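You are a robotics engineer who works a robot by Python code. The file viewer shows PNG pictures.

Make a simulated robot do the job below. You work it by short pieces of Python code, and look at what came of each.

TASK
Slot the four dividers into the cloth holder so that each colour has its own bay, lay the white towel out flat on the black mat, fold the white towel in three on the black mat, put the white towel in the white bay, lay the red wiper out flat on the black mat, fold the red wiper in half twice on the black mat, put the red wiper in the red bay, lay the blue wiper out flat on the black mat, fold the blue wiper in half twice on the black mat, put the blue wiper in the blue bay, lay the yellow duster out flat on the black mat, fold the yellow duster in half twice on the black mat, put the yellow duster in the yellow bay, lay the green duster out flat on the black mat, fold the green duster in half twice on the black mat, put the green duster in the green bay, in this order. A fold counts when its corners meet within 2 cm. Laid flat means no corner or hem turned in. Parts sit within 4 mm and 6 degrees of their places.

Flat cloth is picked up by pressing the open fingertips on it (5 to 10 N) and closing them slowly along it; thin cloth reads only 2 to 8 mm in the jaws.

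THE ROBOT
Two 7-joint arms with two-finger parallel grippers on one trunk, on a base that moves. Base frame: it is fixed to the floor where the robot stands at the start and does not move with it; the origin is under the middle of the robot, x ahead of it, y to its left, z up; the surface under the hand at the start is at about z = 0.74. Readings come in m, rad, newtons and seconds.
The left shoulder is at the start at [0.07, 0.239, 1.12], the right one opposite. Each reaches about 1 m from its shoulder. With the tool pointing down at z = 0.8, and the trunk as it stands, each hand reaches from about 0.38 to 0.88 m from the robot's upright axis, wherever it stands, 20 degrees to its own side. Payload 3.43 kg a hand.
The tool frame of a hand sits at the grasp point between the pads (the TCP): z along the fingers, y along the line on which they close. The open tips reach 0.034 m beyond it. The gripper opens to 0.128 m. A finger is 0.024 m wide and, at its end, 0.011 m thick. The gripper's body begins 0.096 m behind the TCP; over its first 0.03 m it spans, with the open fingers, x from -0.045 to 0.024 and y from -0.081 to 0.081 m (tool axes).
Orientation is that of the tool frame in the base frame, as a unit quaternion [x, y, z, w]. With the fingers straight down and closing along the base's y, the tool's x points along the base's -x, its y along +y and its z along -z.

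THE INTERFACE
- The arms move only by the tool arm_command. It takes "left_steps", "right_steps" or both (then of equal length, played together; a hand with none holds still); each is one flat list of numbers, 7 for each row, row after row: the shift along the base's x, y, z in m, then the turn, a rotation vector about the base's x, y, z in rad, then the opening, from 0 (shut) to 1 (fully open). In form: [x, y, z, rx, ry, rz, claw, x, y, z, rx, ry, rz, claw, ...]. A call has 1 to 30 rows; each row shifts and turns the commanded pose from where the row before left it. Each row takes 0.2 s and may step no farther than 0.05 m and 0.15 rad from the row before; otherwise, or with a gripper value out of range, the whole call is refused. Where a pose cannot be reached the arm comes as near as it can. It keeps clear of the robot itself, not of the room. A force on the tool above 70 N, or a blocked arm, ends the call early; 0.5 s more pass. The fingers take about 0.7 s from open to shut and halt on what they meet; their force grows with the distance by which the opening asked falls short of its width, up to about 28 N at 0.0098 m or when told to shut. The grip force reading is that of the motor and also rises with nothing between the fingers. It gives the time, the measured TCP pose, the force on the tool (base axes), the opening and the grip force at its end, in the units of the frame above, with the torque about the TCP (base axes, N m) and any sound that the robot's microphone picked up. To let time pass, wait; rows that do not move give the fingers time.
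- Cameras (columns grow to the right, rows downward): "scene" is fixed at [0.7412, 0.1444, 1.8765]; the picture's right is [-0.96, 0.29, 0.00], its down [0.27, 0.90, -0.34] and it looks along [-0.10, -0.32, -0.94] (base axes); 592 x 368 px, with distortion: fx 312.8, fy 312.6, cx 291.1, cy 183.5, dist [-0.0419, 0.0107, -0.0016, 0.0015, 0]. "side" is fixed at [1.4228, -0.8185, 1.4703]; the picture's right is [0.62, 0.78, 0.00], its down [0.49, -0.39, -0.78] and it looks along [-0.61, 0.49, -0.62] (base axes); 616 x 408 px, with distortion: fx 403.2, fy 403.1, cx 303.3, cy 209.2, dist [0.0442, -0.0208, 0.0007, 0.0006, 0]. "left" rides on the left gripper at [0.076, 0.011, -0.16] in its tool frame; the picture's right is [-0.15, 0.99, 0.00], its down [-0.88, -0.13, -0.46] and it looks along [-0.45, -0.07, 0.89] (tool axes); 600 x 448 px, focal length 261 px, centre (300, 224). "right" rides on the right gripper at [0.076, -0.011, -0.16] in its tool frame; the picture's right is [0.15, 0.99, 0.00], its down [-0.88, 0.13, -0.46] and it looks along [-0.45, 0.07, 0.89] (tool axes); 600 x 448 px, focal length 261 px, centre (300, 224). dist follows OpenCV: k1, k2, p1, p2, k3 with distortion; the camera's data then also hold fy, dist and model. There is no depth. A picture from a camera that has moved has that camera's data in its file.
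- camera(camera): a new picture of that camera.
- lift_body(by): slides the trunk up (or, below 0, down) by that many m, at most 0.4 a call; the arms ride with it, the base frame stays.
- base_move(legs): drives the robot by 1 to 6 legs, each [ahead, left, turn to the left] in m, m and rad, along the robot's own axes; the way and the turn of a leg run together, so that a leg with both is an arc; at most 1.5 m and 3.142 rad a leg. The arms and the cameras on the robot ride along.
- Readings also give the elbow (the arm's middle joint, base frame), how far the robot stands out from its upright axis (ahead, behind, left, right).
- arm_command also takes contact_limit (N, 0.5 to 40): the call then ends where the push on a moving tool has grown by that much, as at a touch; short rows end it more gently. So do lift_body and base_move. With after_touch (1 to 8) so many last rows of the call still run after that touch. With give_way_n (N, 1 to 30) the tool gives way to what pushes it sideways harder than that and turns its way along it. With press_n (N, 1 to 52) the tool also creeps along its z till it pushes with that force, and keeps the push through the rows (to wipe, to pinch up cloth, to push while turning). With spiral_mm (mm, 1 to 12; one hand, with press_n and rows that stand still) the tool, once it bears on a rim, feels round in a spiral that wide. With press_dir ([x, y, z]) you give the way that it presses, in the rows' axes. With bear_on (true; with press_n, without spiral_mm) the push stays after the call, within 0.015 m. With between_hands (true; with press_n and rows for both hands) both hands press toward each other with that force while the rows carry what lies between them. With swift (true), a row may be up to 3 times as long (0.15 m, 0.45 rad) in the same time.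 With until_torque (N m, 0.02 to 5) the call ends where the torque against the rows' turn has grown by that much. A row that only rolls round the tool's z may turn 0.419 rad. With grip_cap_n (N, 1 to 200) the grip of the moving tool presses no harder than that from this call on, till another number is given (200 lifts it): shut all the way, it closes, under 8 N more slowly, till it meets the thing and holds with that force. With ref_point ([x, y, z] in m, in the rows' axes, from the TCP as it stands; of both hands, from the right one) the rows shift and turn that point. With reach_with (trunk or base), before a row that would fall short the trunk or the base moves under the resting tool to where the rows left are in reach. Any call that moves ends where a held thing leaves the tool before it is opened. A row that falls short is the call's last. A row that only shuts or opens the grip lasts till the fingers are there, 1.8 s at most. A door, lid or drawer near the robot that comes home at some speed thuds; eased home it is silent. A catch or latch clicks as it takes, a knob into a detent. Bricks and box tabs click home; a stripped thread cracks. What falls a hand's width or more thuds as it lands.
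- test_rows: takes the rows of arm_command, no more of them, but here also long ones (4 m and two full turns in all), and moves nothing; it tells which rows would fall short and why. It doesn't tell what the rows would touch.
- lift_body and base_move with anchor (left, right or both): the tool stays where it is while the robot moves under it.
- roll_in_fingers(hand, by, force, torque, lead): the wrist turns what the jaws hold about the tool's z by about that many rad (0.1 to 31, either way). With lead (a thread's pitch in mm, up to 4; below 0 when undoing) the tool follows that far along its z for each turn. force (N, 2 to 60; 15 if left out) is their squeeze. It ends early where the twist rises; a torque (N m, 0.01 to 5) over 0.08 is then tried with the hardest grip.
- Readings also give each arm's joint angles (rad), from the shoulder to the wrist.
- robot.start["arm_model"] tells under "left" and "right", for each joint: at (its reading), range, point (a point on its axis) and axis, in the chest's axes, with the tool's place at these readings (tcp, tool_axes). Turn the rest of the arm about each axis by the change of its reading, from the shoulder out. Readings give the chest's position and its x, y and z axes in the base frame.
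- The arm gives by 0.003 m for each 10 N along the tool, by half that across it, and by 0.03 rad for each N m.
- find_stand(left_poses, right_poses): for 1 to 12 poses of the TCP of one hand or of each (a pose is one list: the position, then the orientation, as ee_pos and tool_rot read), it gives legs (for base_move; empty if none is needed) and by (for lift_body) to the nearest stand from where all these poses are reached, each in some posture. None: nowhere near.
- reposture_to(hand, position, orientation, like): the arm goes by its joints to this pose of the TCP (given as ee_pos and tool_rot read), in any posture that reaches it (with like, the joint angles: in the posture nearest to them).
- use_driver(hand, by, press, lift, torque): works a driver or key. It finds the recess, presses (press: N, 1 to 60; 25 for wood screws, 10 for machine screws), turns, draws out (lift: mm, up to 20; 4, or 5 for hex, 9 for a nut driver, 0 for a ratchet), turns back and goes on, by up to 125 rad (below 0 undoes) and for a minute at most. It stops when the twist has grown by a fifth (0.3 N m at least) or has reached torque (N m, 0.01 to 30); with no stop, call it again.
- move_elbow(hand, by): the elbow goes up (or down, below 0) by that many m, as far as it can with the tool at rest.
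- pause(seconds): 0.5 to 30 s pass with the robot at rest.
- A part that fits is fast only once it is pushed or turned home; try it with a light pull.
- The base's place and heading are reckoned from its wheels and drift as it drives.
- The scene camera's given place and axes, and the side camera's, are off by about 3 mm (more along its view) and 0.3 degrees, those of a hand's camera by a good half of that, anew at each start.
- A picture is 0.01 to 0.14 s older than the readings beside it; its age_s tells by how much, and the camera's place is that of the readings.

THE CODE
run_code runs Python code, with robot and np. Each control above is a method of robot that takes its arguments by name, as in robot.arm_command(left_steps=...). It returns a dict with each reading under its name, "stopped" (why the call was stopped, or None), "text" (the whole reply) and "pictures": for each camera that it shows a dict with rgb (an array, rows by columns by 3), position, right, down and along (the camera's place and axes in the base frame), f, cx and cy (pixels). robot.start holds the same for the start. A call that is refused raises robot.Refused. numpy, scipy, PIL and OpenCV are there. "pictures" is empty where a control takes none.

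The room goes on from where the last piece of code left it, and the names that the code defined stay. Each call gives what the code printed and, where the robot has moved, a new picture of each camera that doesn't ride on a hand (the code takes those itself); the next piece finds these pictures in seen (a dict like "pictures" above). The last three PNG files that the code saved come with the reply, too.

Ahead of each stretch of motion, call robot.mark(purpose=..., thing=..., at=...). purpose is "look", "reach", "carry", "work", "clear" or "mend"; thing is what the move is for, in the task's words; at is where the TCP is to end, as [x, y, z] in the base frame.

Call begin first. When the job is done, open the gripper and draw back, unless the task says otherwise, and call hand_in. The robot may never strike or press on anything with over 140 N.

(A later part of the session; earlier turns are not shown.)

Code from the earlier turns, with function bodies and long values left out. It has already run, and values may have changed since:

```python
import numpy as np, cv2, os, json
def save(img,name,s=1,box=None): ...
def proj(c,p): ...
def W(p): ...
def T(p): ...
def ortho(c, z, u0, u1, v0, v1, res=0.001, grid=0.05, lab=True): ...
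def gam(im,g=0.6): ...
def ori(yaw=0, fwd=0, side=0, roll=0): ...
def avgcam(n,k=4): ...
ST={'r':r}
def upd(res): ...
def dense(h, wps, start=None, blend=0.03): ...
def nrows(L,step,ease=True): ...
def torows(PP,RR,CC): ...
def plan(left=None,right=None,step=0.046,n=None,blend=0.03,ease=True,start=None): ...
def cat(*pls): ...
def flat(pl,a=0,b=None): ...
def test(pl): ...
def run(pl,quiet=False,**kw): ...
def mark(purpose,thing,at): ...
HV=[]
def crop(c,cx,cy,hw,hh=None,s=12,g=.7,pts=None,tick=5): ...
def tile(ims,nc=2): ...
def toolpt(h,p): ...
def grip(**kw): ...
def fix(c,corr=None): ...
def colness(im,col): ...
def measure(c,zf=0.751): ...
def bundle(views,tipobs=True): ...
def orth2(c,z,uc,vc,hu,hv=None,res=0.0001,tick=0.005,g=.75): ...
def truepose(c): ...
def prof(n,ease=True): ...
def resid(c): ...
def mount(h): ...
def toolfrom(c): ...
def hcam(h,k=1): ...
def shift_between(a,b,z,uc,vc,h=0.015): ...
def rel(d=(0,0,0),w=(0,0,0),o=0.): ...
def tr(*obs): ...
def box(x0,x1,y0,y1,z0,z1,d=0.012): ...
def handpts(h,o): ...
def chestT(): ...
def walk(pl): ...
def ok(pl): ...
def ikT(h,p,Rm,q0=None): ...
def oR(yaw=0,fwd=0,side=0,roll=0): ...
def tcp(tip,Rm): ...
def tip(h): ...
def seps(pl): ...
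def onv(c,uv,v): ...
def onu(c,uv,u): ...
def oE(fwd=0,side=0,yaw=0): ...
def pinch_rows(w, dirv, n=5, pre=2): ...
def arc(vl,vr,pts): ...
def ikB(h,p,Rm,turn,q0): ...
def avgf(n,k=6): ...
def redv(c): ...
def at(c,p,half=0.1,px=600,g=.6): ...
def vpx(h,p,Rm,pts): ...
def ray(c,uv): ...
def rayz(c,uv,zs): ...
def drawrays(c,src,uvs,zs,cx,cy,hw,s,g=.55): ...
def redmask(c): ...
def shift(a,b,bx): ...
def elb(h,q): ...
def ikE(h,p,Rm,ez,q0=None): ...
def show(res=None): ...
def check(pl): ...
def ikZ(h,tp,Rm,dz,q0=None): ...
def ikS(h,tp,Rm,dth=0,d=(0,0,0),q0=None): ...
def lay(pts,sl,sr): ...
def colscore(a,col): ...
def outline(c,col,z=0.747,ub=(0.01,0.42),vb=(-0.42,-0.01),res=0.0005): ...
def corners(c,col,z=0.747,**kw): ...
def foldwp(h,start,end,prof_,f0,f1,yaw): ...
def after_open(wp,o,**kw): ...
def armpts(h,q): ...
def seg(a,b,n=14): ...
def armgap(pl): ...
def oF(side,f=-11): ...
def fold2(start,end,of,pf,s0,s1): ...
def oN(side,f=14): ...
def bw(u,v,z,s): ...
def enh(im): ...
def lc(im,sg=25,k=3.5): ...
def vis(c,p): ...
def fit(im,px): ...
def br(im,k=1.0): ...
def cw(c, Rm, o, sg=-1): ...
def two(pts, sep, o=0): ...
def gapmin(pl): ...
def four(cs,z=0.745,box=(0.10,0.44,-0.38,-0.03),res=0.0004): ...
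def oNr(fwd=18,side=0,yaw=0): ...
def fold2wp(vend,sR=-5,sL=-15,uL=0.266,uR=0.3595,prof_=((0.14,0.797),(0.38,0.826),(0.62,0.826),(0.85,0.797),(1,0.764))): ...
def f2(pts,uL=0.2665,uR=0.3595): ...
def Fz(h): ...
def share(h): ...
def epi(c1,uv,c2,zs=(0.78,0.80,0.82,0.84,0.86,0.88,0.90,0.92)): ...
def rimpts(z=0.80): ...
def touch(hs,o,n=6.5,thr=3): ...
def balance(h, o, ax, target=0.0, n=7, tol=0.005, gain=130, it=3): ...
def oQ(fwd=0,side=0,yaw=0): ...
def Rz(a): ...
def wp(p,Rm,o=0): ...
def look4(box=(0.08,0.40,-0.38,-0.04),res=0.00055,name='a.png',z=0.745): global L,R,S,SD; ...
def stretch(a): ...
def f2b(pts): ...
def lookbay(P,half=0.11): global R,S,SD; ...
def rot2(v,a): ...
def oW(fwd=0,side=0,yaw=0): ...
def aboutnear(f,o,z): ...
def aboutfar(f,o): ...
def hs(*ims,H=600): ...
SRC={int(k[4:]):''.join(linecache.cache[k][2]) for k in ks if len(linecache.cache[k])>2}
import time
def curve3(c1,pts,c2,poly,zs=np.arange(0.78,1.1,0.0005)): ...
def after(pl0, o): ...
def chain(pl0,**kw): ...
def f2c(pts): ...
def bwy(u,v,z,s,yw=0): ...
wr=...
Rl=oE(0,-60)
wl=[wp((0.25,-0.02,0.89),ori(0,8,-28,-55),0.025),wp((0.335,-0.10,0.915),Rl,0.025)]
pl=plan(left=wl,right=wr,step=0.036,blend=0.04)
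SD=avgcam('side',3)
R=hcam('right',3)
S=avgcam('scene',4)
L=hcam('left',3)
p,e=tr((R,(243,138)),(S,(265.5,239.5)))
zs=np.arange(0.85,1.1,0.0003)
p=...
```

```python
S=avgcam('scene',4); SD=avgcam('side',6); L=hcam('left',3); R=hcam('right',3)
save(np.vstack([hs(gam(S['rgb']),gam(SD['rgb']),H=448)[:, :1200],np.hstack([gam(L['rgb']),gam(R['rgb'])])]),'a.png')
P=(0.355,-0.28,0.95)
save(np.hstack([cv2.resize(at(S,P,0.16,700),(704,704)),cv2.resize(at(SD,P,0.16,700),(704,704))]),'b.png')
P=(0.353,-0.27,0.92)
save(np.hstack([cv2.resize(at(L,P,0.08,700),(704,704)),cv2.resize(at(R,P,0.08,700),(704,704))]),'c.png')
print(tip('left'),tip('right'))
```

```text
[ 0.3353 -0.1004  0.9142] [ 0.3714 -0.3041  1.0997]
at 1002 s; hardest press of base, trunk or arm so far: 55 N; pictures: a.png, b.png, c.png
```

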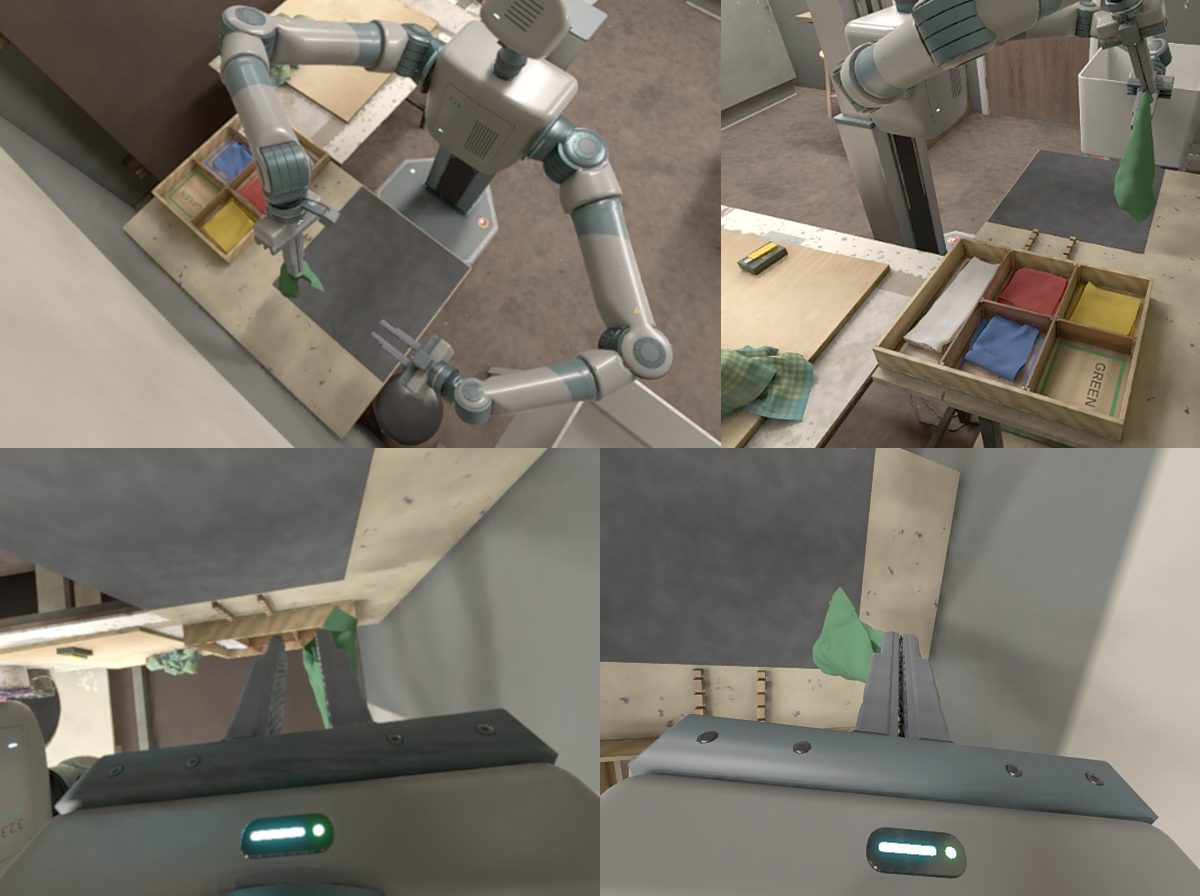

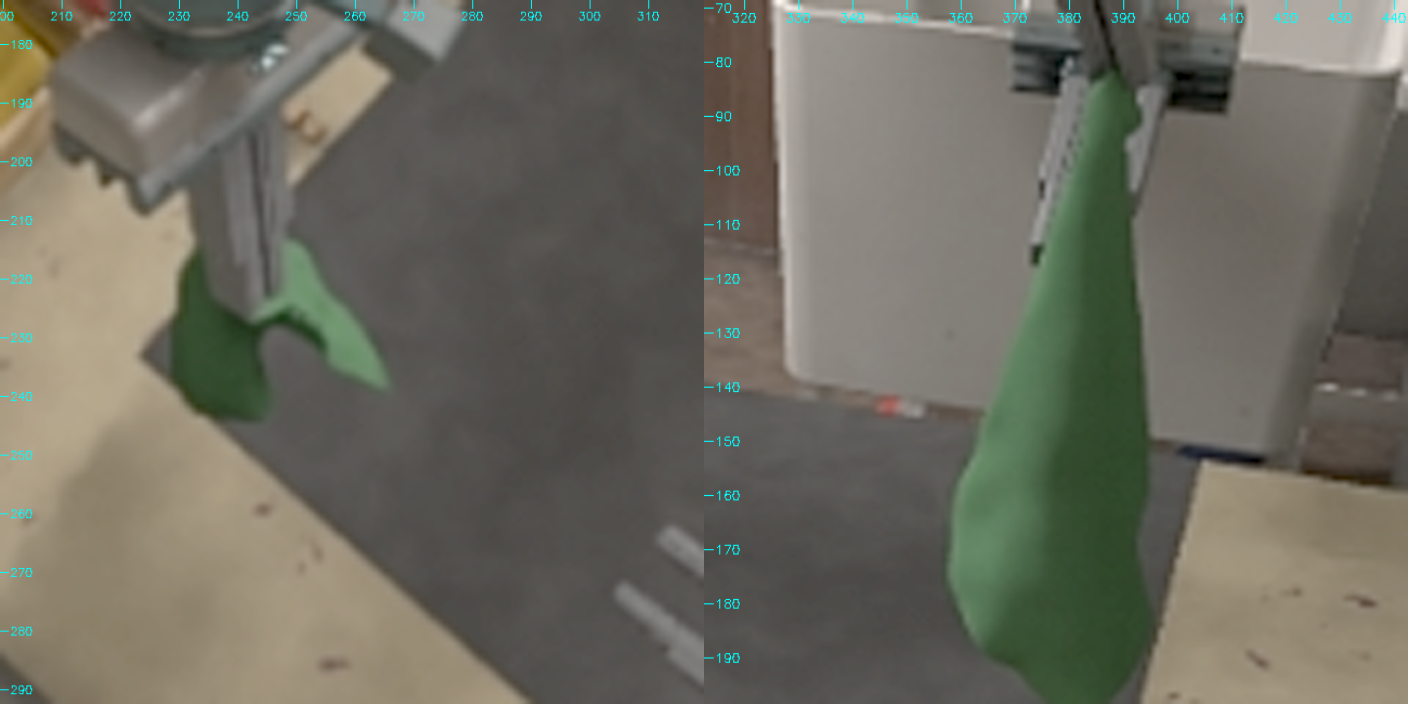

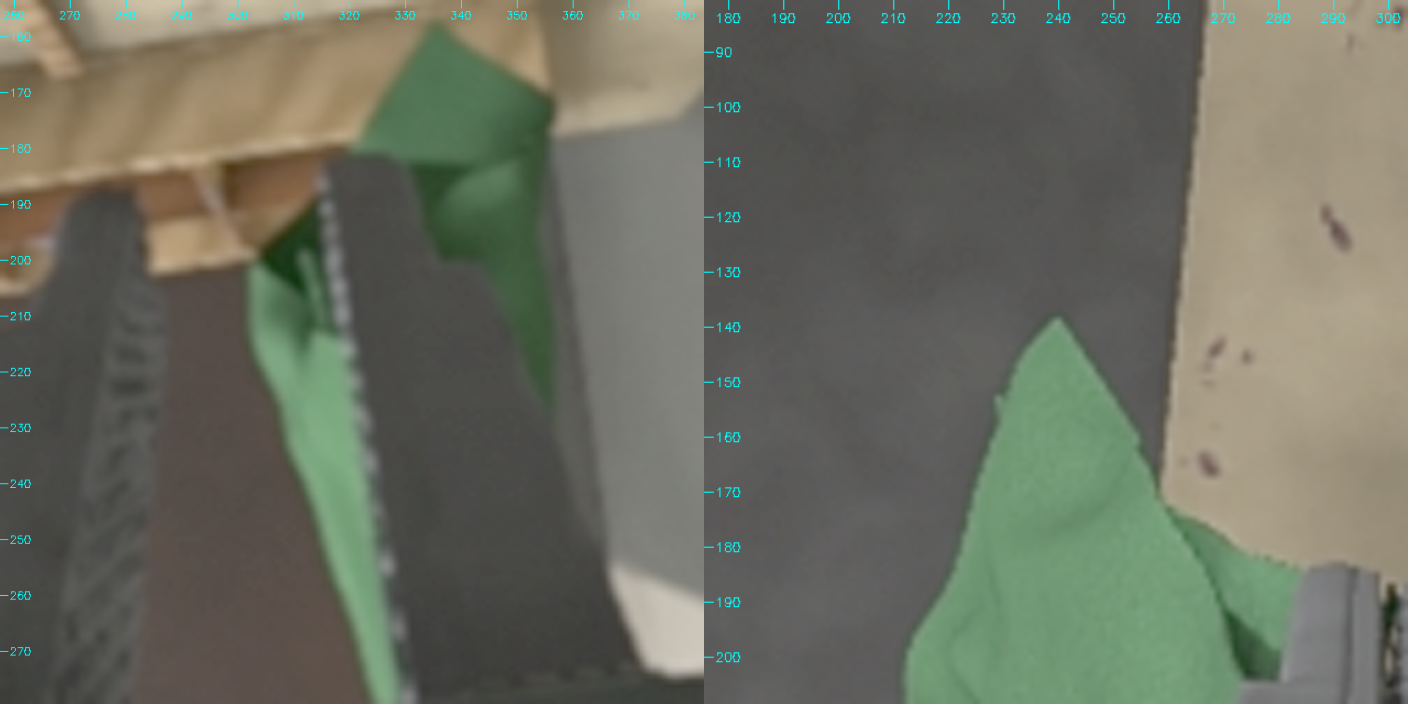

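```python
C=np.array([0.353,-0.261,0.915]); hd=np.array([0.325,-0.56,0.762]); nrm=np.array([0.82,-0.233,-0.522])
for fw,sd,yw in [(0,-65,-15),(-12,-65,-10),(-20,-65,-8)]:
    Rm=oE(fw,sd,yw); d=Rm[:,2]; G=C+0.012*hd+0.017*d; pre=G-0.06*d
    pl=plan(left=[wp(pre,Rm,0.026)],step=0.04)
    print(fw,sd,yw,d.round(2),Rm[:,1].round(2),np.degrees(np.arccos(abs(Rm[:,1]@nrm))).round(0),G.round(4),pre.round(4),len(pl['left']),ok(pl))
    pl2=chain(pl,left=[wp(G,Rm,0.026)]); pl2=cat(pl2,{'right':[rel(o=0)]}); print(ok(pl2),armgap(pl2).min(),gapmin(pl2))
print(ST['r']['left_joint angles'],ST['r']['right_joint angles'])
```

```text
hands apart (0.155, 5) max u {'left': 0.498, 'right': 0.409} body z {'left': 0.92, 'right': 1.182} finger z {'left': 0.904, 'right': 1.092}
 | left elbow z>=1.07 margin (0.25, 5) q [ 1.48  0.53 -1.53  1.2   2.61 -1.18 -1.42]
rows 5 | every row is in reach
0 -65 -15 [-0.23 -0.88 -0.42] [ 0.97 -0.26 -0.  ] 32.0 [ 0.3529 -0.2826  0.917 ] [ 0.367  -0.2301  0.9423] 5 True
hands apart (0.136, 7) max u {'left': 0.498, 'right': 0.409} body z {'left': 0.904, 'right': 1.182} finger z {'left': 0.904, 'right': 1.092}
 | right elbow z>=1.29 margin (0.67, 6) q [ 2.07  0.48 -1.68  1.59 -1.33  1.34 -0.49] | left elbow z>=1.06 margin (0.25, 5) q [ 1.45  0.47 -1.55  1.25  2.59 -1.07 -1.4 ]
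rows 8 | every row is in reach
True 0.34 0.13648767371727627
hands apart (0.152, 5) max u {'left': 0.502, 'right': 0.409} body z {'left': 0.92, 'right': 1.182} finger z {'left': 0.904, 'right': 1.092}
 | left elbow z>=1.08 margin (0.2, 5) q [ 1.5   0.52 -1.58  1.18  2.66 -1.18 -1.23]
rows 5 | every row is in reach
-12 -65 -10 [-0.24 -0.88 -0.41] [ 0.96 -0.17 -0.21] 20.0 [ 0.3528 -0.2826  0.9171] [ 0.3674 -0.23    0.9419] 5 True
hands apart (0.135, 7) max u {'left': 0.502, 'right': 0.409} body z {'left': 0.897, 'right': 1.182} finger z {'left': 0.901, 'right': 1.092}
 | right elbow z>=1.29 margin (0.67, 6) q [ 2.07  0.48 -1.68  1.59 -1.33  1.34 -0.49] | left elbow z>=1.06 margin (0.2, 5) q [ 1.47  0.46 -1.59  1.23  2.64 -1.07 -1.21]
rows 8 | every row is in reach
True 0.341 0.13500326901917903
hands apart (0.149, 5) max u {'left': 0.512, 'right': 0.409} body z {'left': 0.917, 'right': 1.182} finger z {'left': 0.904, 'right': 1.092}
 | left elbow z>=1.08 margin (0.16, 5) q [ 1.5   0.5  -1.6   1.13  2.71 -1.22 -1.13]
rows 5 | every row is in reach
-20 -65 -8 [-0.27 -0.88 -0.4 ] [ 0.93 -0.13 -0.34] 14.0 [ 0.3523 -0.2826  0.9174] [ 0.3685 -0.23    0.9412] 5 True
hands apart (0.131, 7) max u {'left': 0.512, 'right': 0.409} body z {'left': 0.893, 'right': 1.182} finger z {'left': 0.898, 'right': 1.092}
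 | right elbow z>=1.29 margin (0.67, 6) q [ 2.07  0.48 -1.68  1.59 -1.33  1.34 -0.49] | left elbow z>=1.06 margin (0.16, 5) q [ 1.47  0.45 -1.61  1.2   2.69 -1.1  -1.11]
rows 8 | every row is in reach
True 0.344 0.13133319095027146
[1.499, 0.906, -1.609, 1.59, 2.503, -0.929, -1.272] [2.077, 0.489, -1.674, 1.6, -1.332, 1.342, -0.485]
at 1002 s; hardest press of base, trunk or arm so far: 55 N; pictures: scene, side
```

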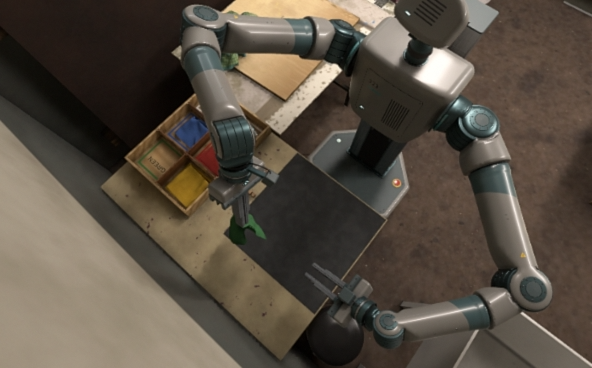

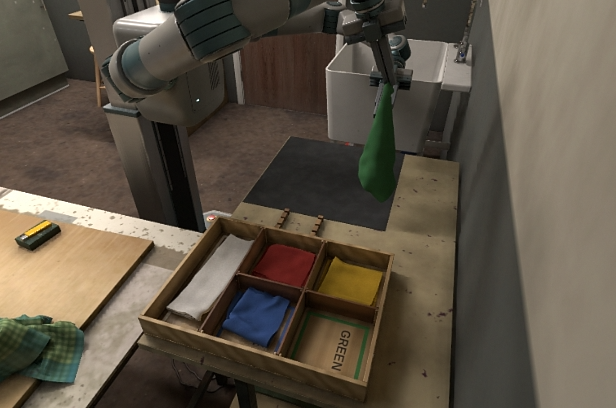

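```python
Rm=oE(-10,-65,-10); d=Rm[:,2]; G=C+0.012*hd+0.017*d; pre=G-0.06*d
pl=plan(left=[wp(pre,Rm,0.026)],step=0.04)
mark('reach','green duster',tcp(G,Rm))
r=run(pl)
S=avgcam('scene',4); SD=avgcam('side',6); L=hcam('left',3); R=hcam('right',3)
P=(0.355,-0.265,0.92)
save(np.hstack([cv2.resize(at(L,P,0.07,700),(704,704)),cv2.resize(at(R,P,0.07,700),(704,704))]),'c.png')
save(np.hstack([cv2.resize(at(S,P,0.1,700),(704,704)),cv2.resize(at(SD,P,0.1,700),(704,704))]),'b.png')
print(tip('left'),[proj(fix(c),W(C)).round(1) for c in (L,R,S)])
```

```text
t 1004.0 stopped None
left [ 0.3747 -0.1999  0.9563] ZYX [-79.48 -63.28 -22.43] F [ 0.6 -0.3  0.1] M [ 0.02 -0.    0.01] open 0.0259 gf 0.0 q [ 1.4   0.54 -1.38  1.23  2.49 -1.2  -1.15]
right [ 0.3605 -0.311   1.1313] ZYX [-85.9   11.73  20.22] F [ 0.1  0.  -1.4] M [ 0.01 -0.01 -0.06] open 0.0025 gf 27.1 q [ 2.08  0.49 -1.67  1.6  -1.33  1.34 -0.48]
  >> left joints allow a turn about the tool's z of: [2.094, -4.363]
  >> hardest press of base, trunk or arm so far: 55 N
  >> stops so far: 1
elbows [0.142 0.195 1.048] [ 0.103 -0.646  1.298]
[ 0.3671 -0.2299  0.9422] [array([293.7, 170.5]), array([239.8, 139.1]), array([266.7, 239. ])]
at 1004 s; hardest press of base, trunk or arm so far: 55 N; pictures: scene, side, c.png, b.png
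```

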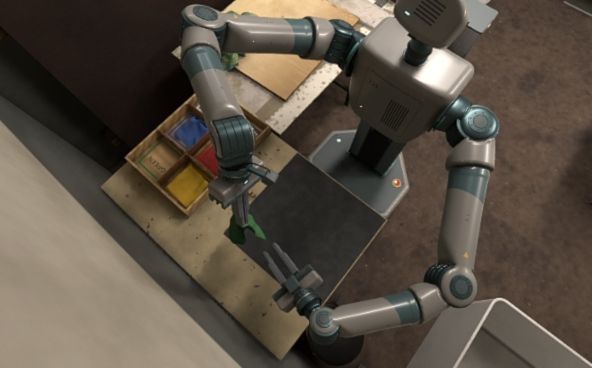

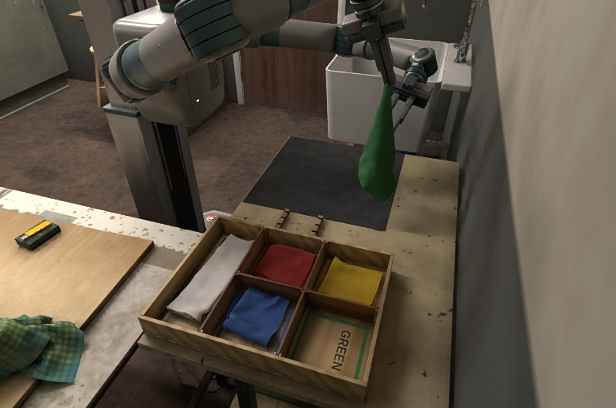

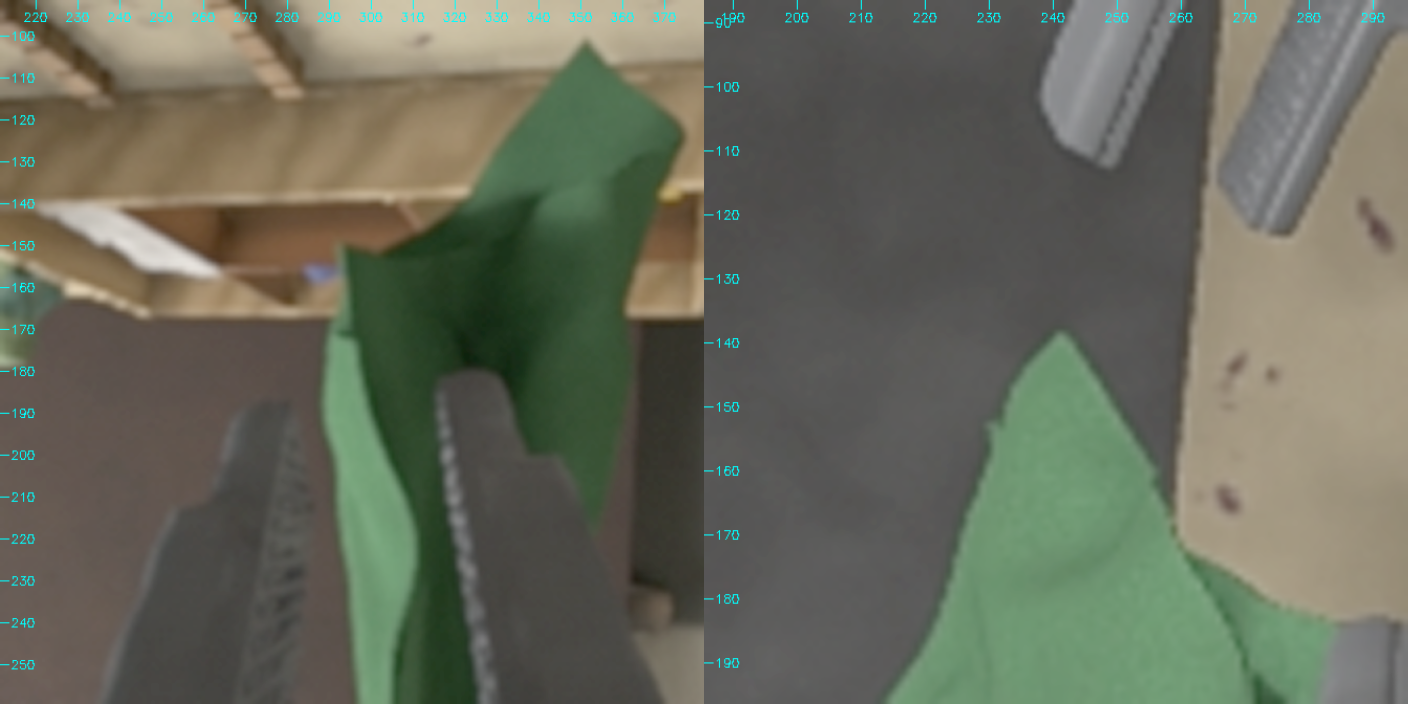

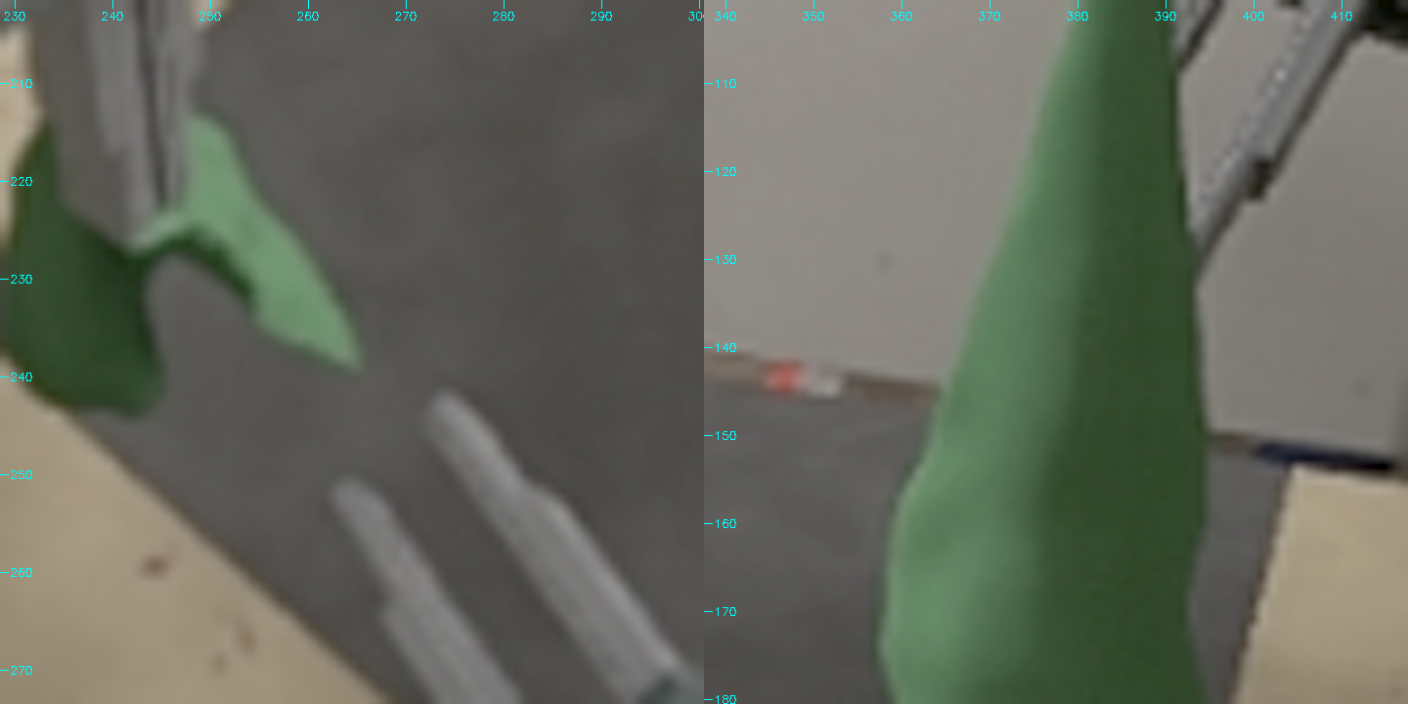

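```python
print(tr((L,(296.5,172)),(R,(241.3,138))),tr((L,(296.5,172)),(S,(265.5,239))),tr((S,(265.5,239)),(R,(241.3,138))))
sideL=[(296.5,172),(298.5,182),(302,192),(307,203),(310.5,213),(311,225),(307.5,238),(305,255)]
print(curve3(R,[(245,143),(250,151),(256,160),(260,171),(265,181)],L,sideL))
botL=[(296.5,172),(295,160),(293.5,149.5)]
print(curve3(R,[(237,142),(233,148),(230.5,152.5)],L,botL))
save(np.hstack([crop(L,298,185,40,s=9),crop(R,245,150,40,s=9)]),'a.png')
```

```text
(array([ 0.3553, -0.2595,  0.9164]), [0.84, 0.6]) (array([ 0.3552, -0.2636,  0.916 ]), [0.16, 0.05]) (array([ 0.3547, -0.2609,  0.9231]), [0.62, 1.52])
[[ 0.358  -0.2652  0.928   0.1535]
 [ 0.3628 -0.2744  0.942   0.1595]
 [ 0.3668 -0.2839  0.9635  0.09  ]
 [ 0.3646 -0.294   0.9985  4.4804]
 [ 0.3705 -0.3042  1.0025 12.0002]]
[[ 0.3518 -0.265   0.9     0.0828]
 [ 0.348  -0.274   0.8925  0.4939]
 [ 0.3452 -0.2808  0.891   1.35  ]]
at 1004 s; hardest press of base, trunk or arm so far: 55 N; pictures: a.png
```

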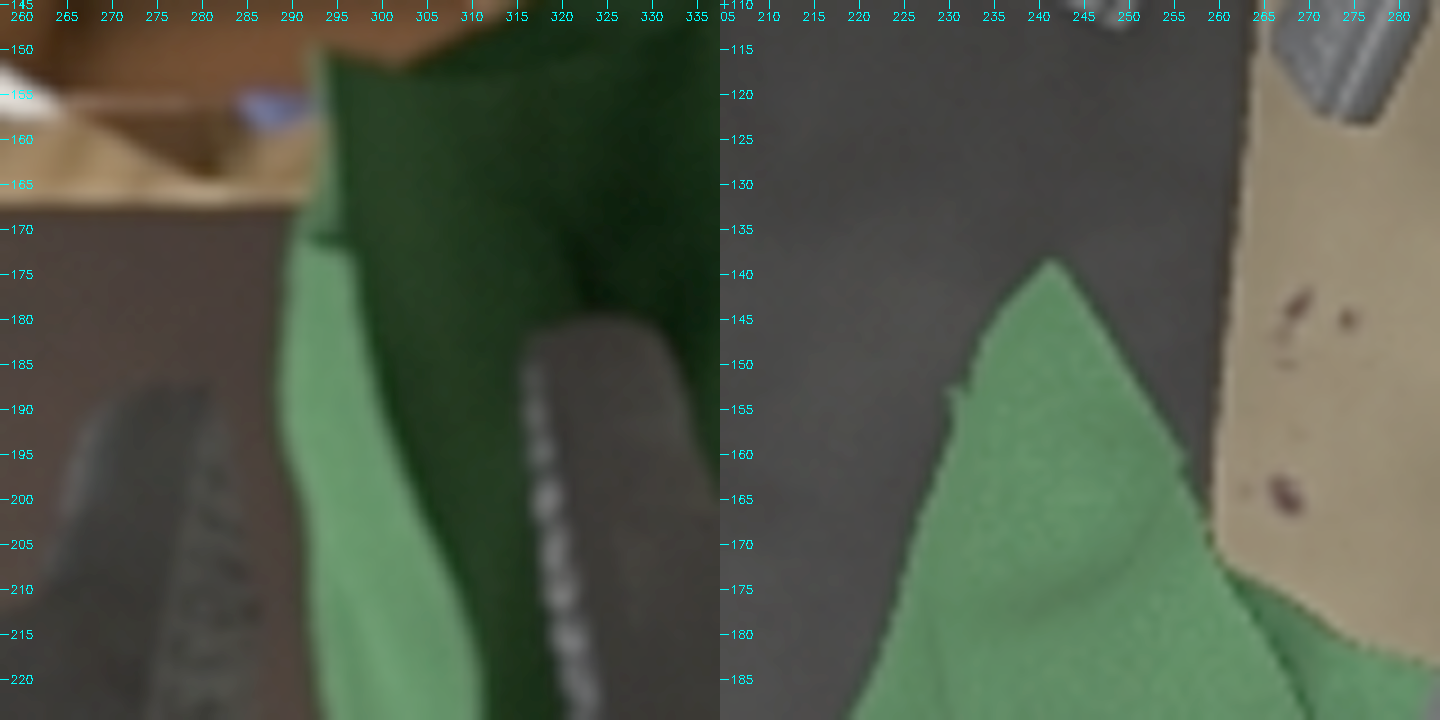

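```python
Ls=[c for c in HV[-12:] if c['h']=='left']
for c in Ls: print(T(c['position']).round(3))
L0=Ls[-2]
print('spike',tr((L,(293.5,149.5)),(R,(230.5,152.5))),tr((L,(293.5,149.5)),(L0,(312,198))))
print('low',tr((L,(351.5,101)),(L0,(336,157.5))),'B',tr((L,(375,123)),(L0,(357,172))))
save(np.hstack([stretch(crop(L0,318,195,25,s=14,g=.5)),stretch(crop(L,303,160,25,s=14,g=.5))]),'a.png')
save(np.hstack([crop(SD,378,178,30,s=12,g=.6),crop(S,248,230,30,s=12,g=.6)]),'b.png')
```

```text
[0.346 0.104 0.945]
[0.346 0.104 0.945]
[0.346 0.104 0.945]
[ 0.416 -0.028  0.953]
spike (array([ 0.3459, -0.281 ,  0.8909]), [0.67, 0.49]) (array([ 0.3428, -0.2958,  0.8866]), [0.89, 0.59])
low (array([ 0.3959, -0.3794,  0.8049]), [0.89, 0.58]) B (array([ 0.426 , -0.3537,  0.8431]), [0.75, 0.48])
at 1004 s; hardest press of base, trunk or arm so far: 55 N; pictures: a.png, b.png
```

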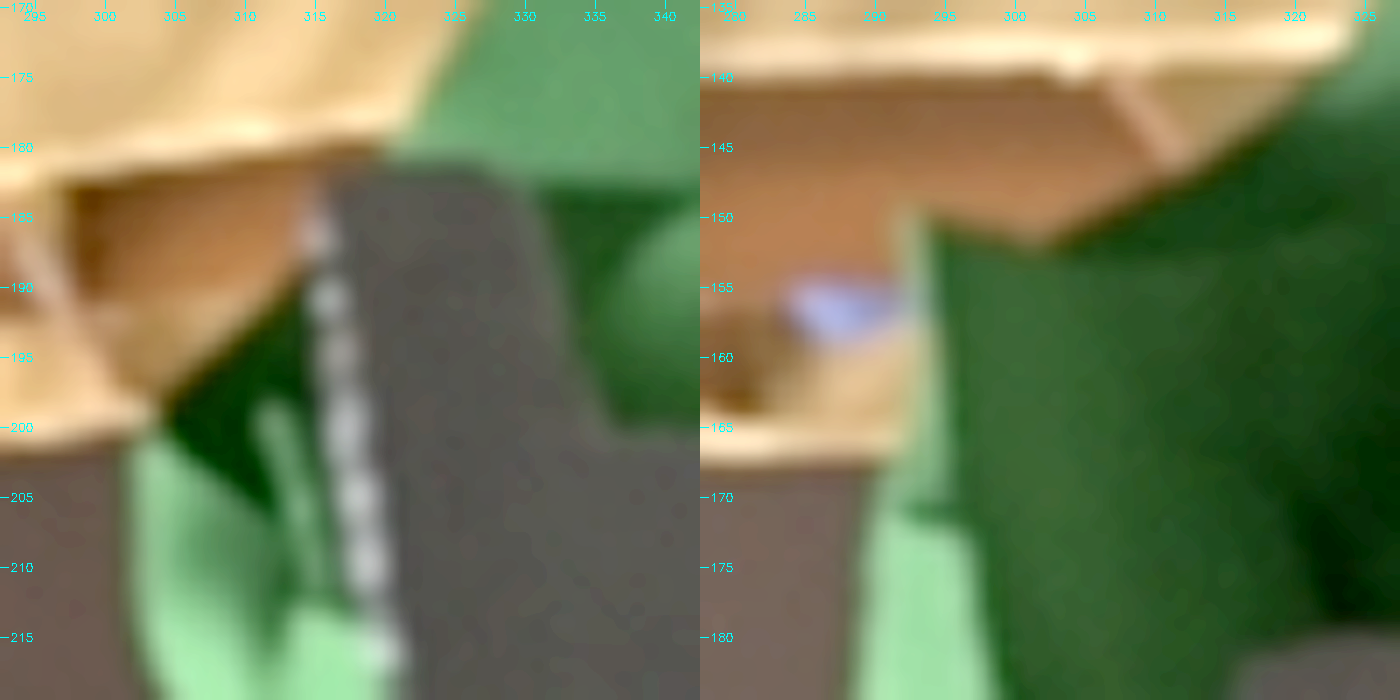

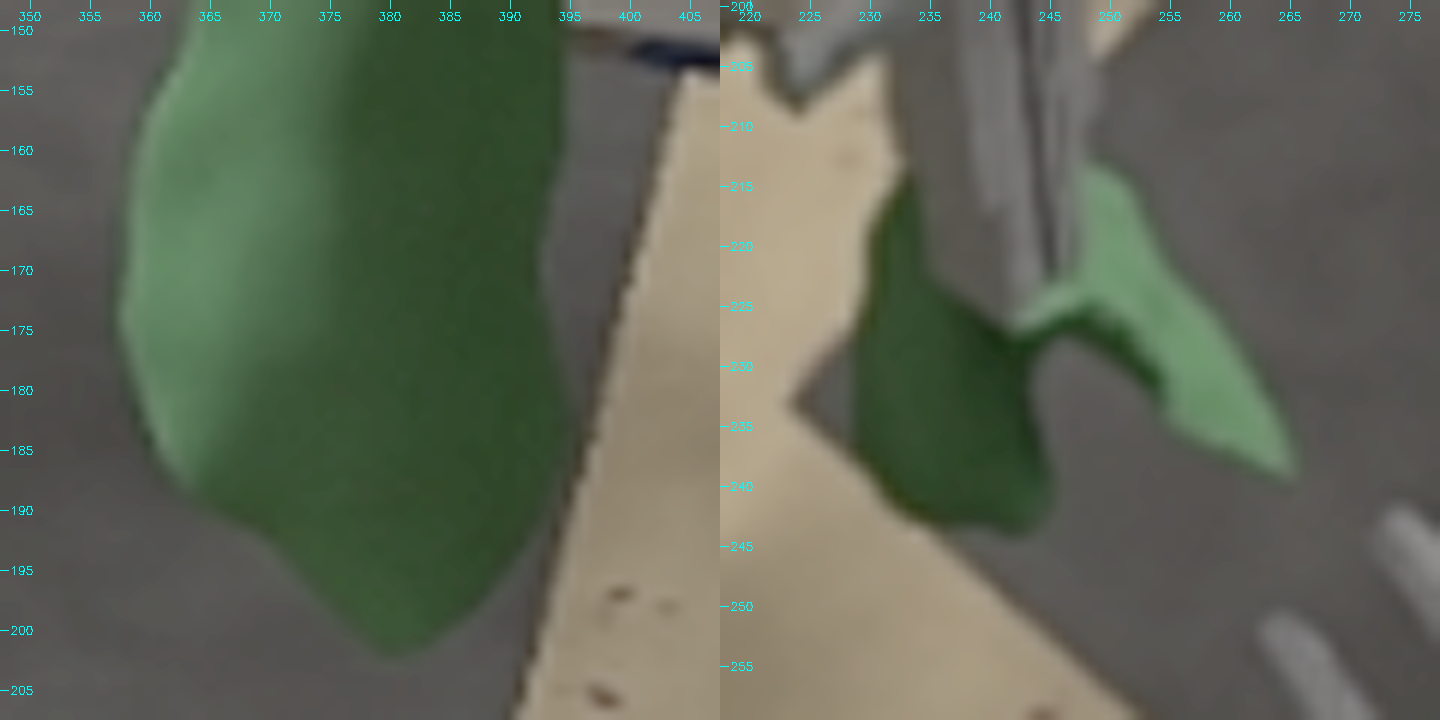

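```python
g=tip('right')
lo=tr((L,(351.5,101)),(SD,(380.5,202.3))); print('low',lo,np.linalg.norm(lo[0]-g))
lo0=tr((L0,(336,157.5)),(SD,(380.5,202.3))); print('low',lo0)
print(epi(L,(375,123),SD,zs=(0.84,0.85,0.86,0.87,0.88,0.89)))
print(epi(L,(375,123),S,zs=(0.84,0.85,0.86,0.87,0.88,0.89)))
print(epi(L,(293.5,149.5),S,zs=(0.88,0.885,0.89,0.895,0.9)))
print(epi(L,(293.5,149.5),R,zs=(0.88,0.885,0.89,0.895,0.9)))
print(epi(L,(293.5,149.5),L0,zs=(0.88,0.885,0.89,0.895,0.9)))
print('V in L0',proj(fix(L0),W((0.355,-0.26,0.917))))
print('notch',tr((L,(302,152.5)),(L0,(303,200))))
save(np.hstack([stretch(crop(L,335,150,60,s=6,g=.45)),stretch(crop(R,255,185,60,s=6,g=.8))]),'a.png')
```

```text
low (array([ 0.3952, -0.3845,  0.8036]), [0.18, 0.08]) 0.3081611180679101
low (array([ 0.3961, -0.3833,  0.8028]), [0.43, 0.3])
[([0.426, -0.365, 0.84], [394.8, 189.5]), ([0.425, -0.335, 0.85], [396.6, 180.3]), ([0.424, -0.305, 0.86], [398.4, 171.4]), ([0.423, -0.275, 0.87], [400.1, 162.7]), ([0.422, -0.245, 0.88], [401.8, 154.3]), ([0.422, -0.215, 0.89], [403.4, 146.1])]
[([0.426, -0.365, 0.84], [230.4, 239.4]), ([0.425, -0.335, 0.85], [236.6, 244.6]), ([0.424, -0.305, 0.86], [243.1, 250.0]), ([0.423, -0.275, 0.87], [249.7, 255.5]), ([0.422, -0.245, 0.88], [256.6, 261.1]), ([0.422, -0.215, 0.89], [263.7, 267.0])]
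[([0.334, -0.326, 0.88], [256.2, 223.5]), ([0.34, -0.306, 0.885], [259.6, 228.5]), ([0.345, -0.285, 0.89], [263.1, 233.6]), ([0.351, -0.265, 0.895], [266.7, 238.9]), ([0.357, -0.244, 0.9], [270.3, 244.2])]
[([0.334, -0.326, 0.88], [219.7, 182.1]), ([0.34, -0.306, 0.885], [224.9, 169.1]), ([0.345, -0.285, 0.89], [230.3, 155.6]), ([0.351, -0.265, 0.895], [235.9, 141.7]), ([0.357, -0.244, 0.9], [241.7, 127.1])]
[([0.334, -0.326, 0.88], [306.7, 198.0]), ([0.34, -0.306, 0.885], [310.0, 198.8]), ([0.345, -0.285, 0.89], [313.7, 199.6]), ([0.351, -0.265, 0.895], [317.8, 200.5]), ([0.357, -0.244, 0.9], [322.4, 201.5])]
V in L0 [322.6781 215.1844]
notch (array([ 0.3254, -0.4016,  0.8688]), [1.96, 1.42])
at 1004 s; hardest press of base, trunk or arm so far: 55 N; pictures: a.png
```

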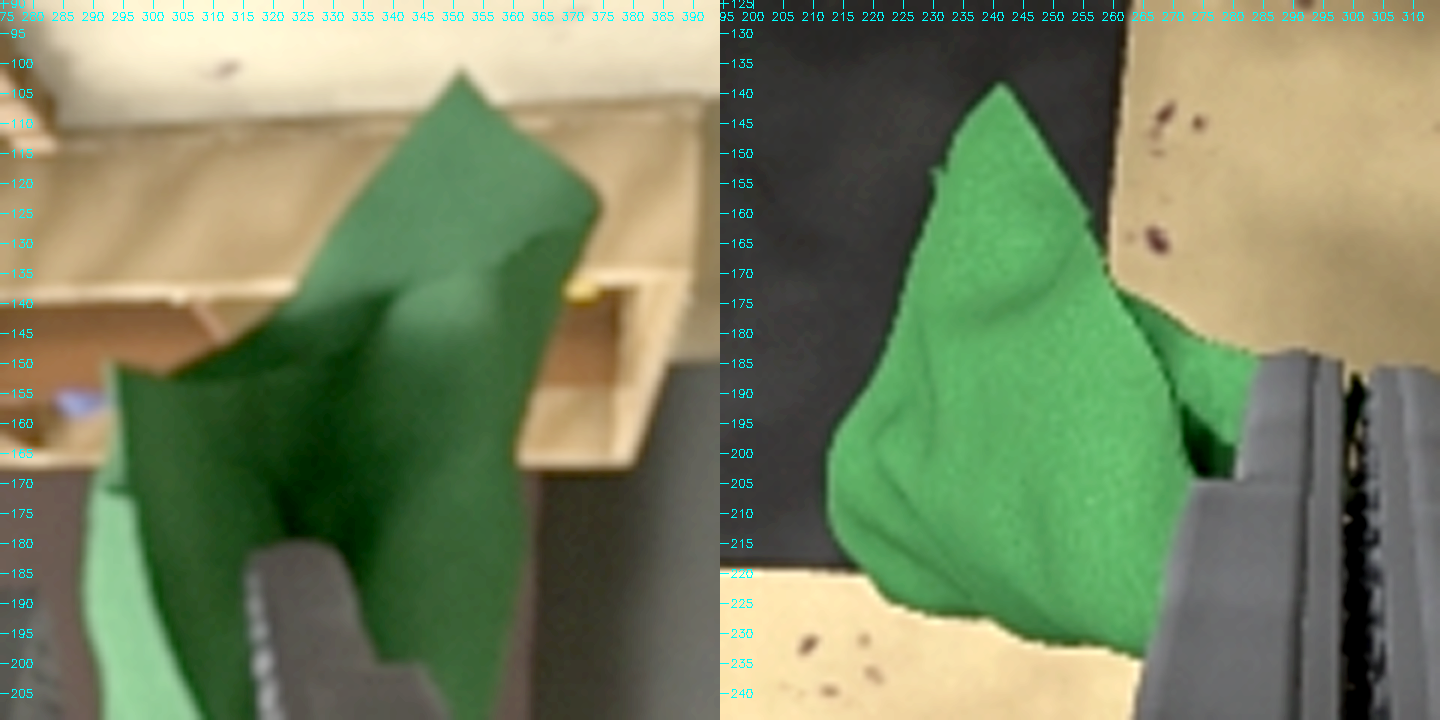

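```python
for s in [(245,241),(243,244),(240,243)]:
    x=tr((L,(358,133)),(S,s)); print(s,x,np.linalg.norm(x[0]-g).round(3))
print('spike R-L0',tr((R,(230.5,152.5)),(L0,(312,198))))
print(curve3(R,[(241.3,138),(245,143),(250,151),(256,160),(260,171),(265,181)],S,[(265.5,239),(261,237.5),(255,235),(254,231),(250,227),(247,225)]))
ks=sorted(SRC.keys()); print(ks[-5:],len(ks))
for k in ks:
    s=SRC[k]; s=s if isinstance(s,str) else ''.join(s)
    if "mark('reach','yellow" in s: print('-----',k); print(s[:900])
```

```text
(245, 241) (array([ 0.4033, -0.3188,  0.8655]), [3.97, 1.32]) 0.237
(243, 244) (array([ 0.4089, -0.317 ,  0.8659]), [1.37, 0.45]) 0.237
(240, 243) (array([ 0.4107, -0.3272,  0.8629]), [3.25, 1.11]) 0.241
spike R-L0 (array([ 0.3444, -0.2808,  0.8881]), [0.87, 0.82])
[[ 0.3536 -0.2595  0.9225  1.2408]
 [ 0.3578 -0.2652  0.929   0.0328]
 [ 0.3631 -0.2744  0.9405  0.0239]
 [ 0.3684 -0.2841  0.9565  0.0216]
 [ 0.3654 -0.2942  0.9955  0.0201]
 [ 0.3663 -0.3024  1.018   0.0266]]
[378, 379, 380, 381, 382] 383
----- 378
Rm=oR(-35,0,-1.1)
pl=plan(right=[wp((0.30,-0.70,0.85),oR(-58,0,0),0.030),wp((0.45,-0.535,0.85),oR(-38,0,-1.1),0.030),wp((0.478,-0.517,0.785),Rm,0.030)],blend=0.04); print(ok(pl))
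mark('reach','yellow duster',tcp((0.481,-0.518,0.742),Rm))
run(pl,quiet=True)
R=hcam('right',4); SD=avgcam('side',6)
save(np.hstack([stretch(ortho(fix(R),0.742,0.43,0.55,-0.59,-0.47,0.0002,0.01)),cv2.resize(at(R,(0.49,-0.53,0.745),0.07,600),(600,600))]),'a.png')
at 1004 s; hardest press of base, trunk or arm so far: 55 N; pictures: none, as the robot has not moved
```

```python
print(len(HV))
for i in range(len(HV)-34,len(HV)):
    c=HV[i]; p,Rm_=c['tool']; print(i,c['h'],(p+0.034*Rm_[:,2]).round(3),round(c['open'],4))
```

```text
536
502 right [ 0.264 -0.316  0.744] 0.0035
503 left [ 0.175 -0.193  0.8  ] 0.0019
504 right [ 0.259 -0.202  0.797] 0.0033
505 left [ 0.172 -0.126  0.775] 0.0019
506 right [ 0.256 -0.129  0.772] 0.0033
507 left [ 0.162 -0.059  0.814] 0.0201
508 right [ 0.249 -0.114  0.808] 0.0321
509 left [ 0.162 -0.059  0.814] 0.0201
510 right [ 0.223 -0.207  0.745] 0.034
511 right [ 0.224 -0.204  0.745] 0.0348
512 left [ 0.161 -0.061  0.815] 0.0201
513 right [ 0.222 -0.19   0.745] 0.0076
514 left [ 0.16  -0.059  0.815] 0.0201
515 right [ 0.222 -0.184  0.769] 0.0045
516 right [ 0.375 -0.634  0.818] 0.0046
517 right [ 0.373 -0.688  0.763] 0.0046
518 right [ 0.384 -0.68   0.825] 0.0276
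519 right [ 0.384 -0.68   0.825] 0.0276
520 right [ 0.516 -0.676  0.823] 0.0276
521 right [ 0.541 -0.675  0.748] 0.0316
522 right [ 0.553 -0.67   0.747] 0.0314
523 right [ 0.55  -0.667  0.775] 0.0319
524 right [ 0.563 -0.651  0.746] 0.0289
525 right [ 0.563 -0.649  0.745] 0.0401
526 right [ 0.555 -0.636  0.746] 0.0064
527 right [ 0.552 -0.636  0.761] 0.0025
528 right [ 0.372 -0.304  1.099] 0.0025
529 left [ 0.335 -0.102  0.914] 0.0244
530 right [ 0.372 -0.304  1.099] 0.0025
531 left [ 0.335 -0.102  0.914] 0.0244
532 left [ 0.335 -0.102  0.914] 0.0244
533 right [ 0.372 -0.304  1.099] 0.0025
534 left [ 0.367 -0.23   0.943] 0.0259
535 right [ 0.372 -0.304  1.102] 0.0025
at 1004 s; hardest press of base, trunk or arm so far: 55 N; pictures: none, as the robot has not moved
```

```python
ims=[]
for i in (520,523,524,525,526,527):
    c=HV[i]; ims.append(cv2.resize(stretch(ortho(fix(c),0.745,0.48,0.62,-0.71,-0.57,0.0003,0.01)),(466,466)))
save(np.vstack([np.hstack(ims[:3]),np.hstack(ims[3:])]),'a.png')
save(np.hstack([stretch(crop(HV[527],300,190,45,s=8,g=.7)),stretch(crop(SD,388,88,24,s=15,g=.7))]),'b.png')
```

```text
at 1004 s; hardest press of base, trunk or arm so far: 55 N; pictures: a.png, b.png
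```

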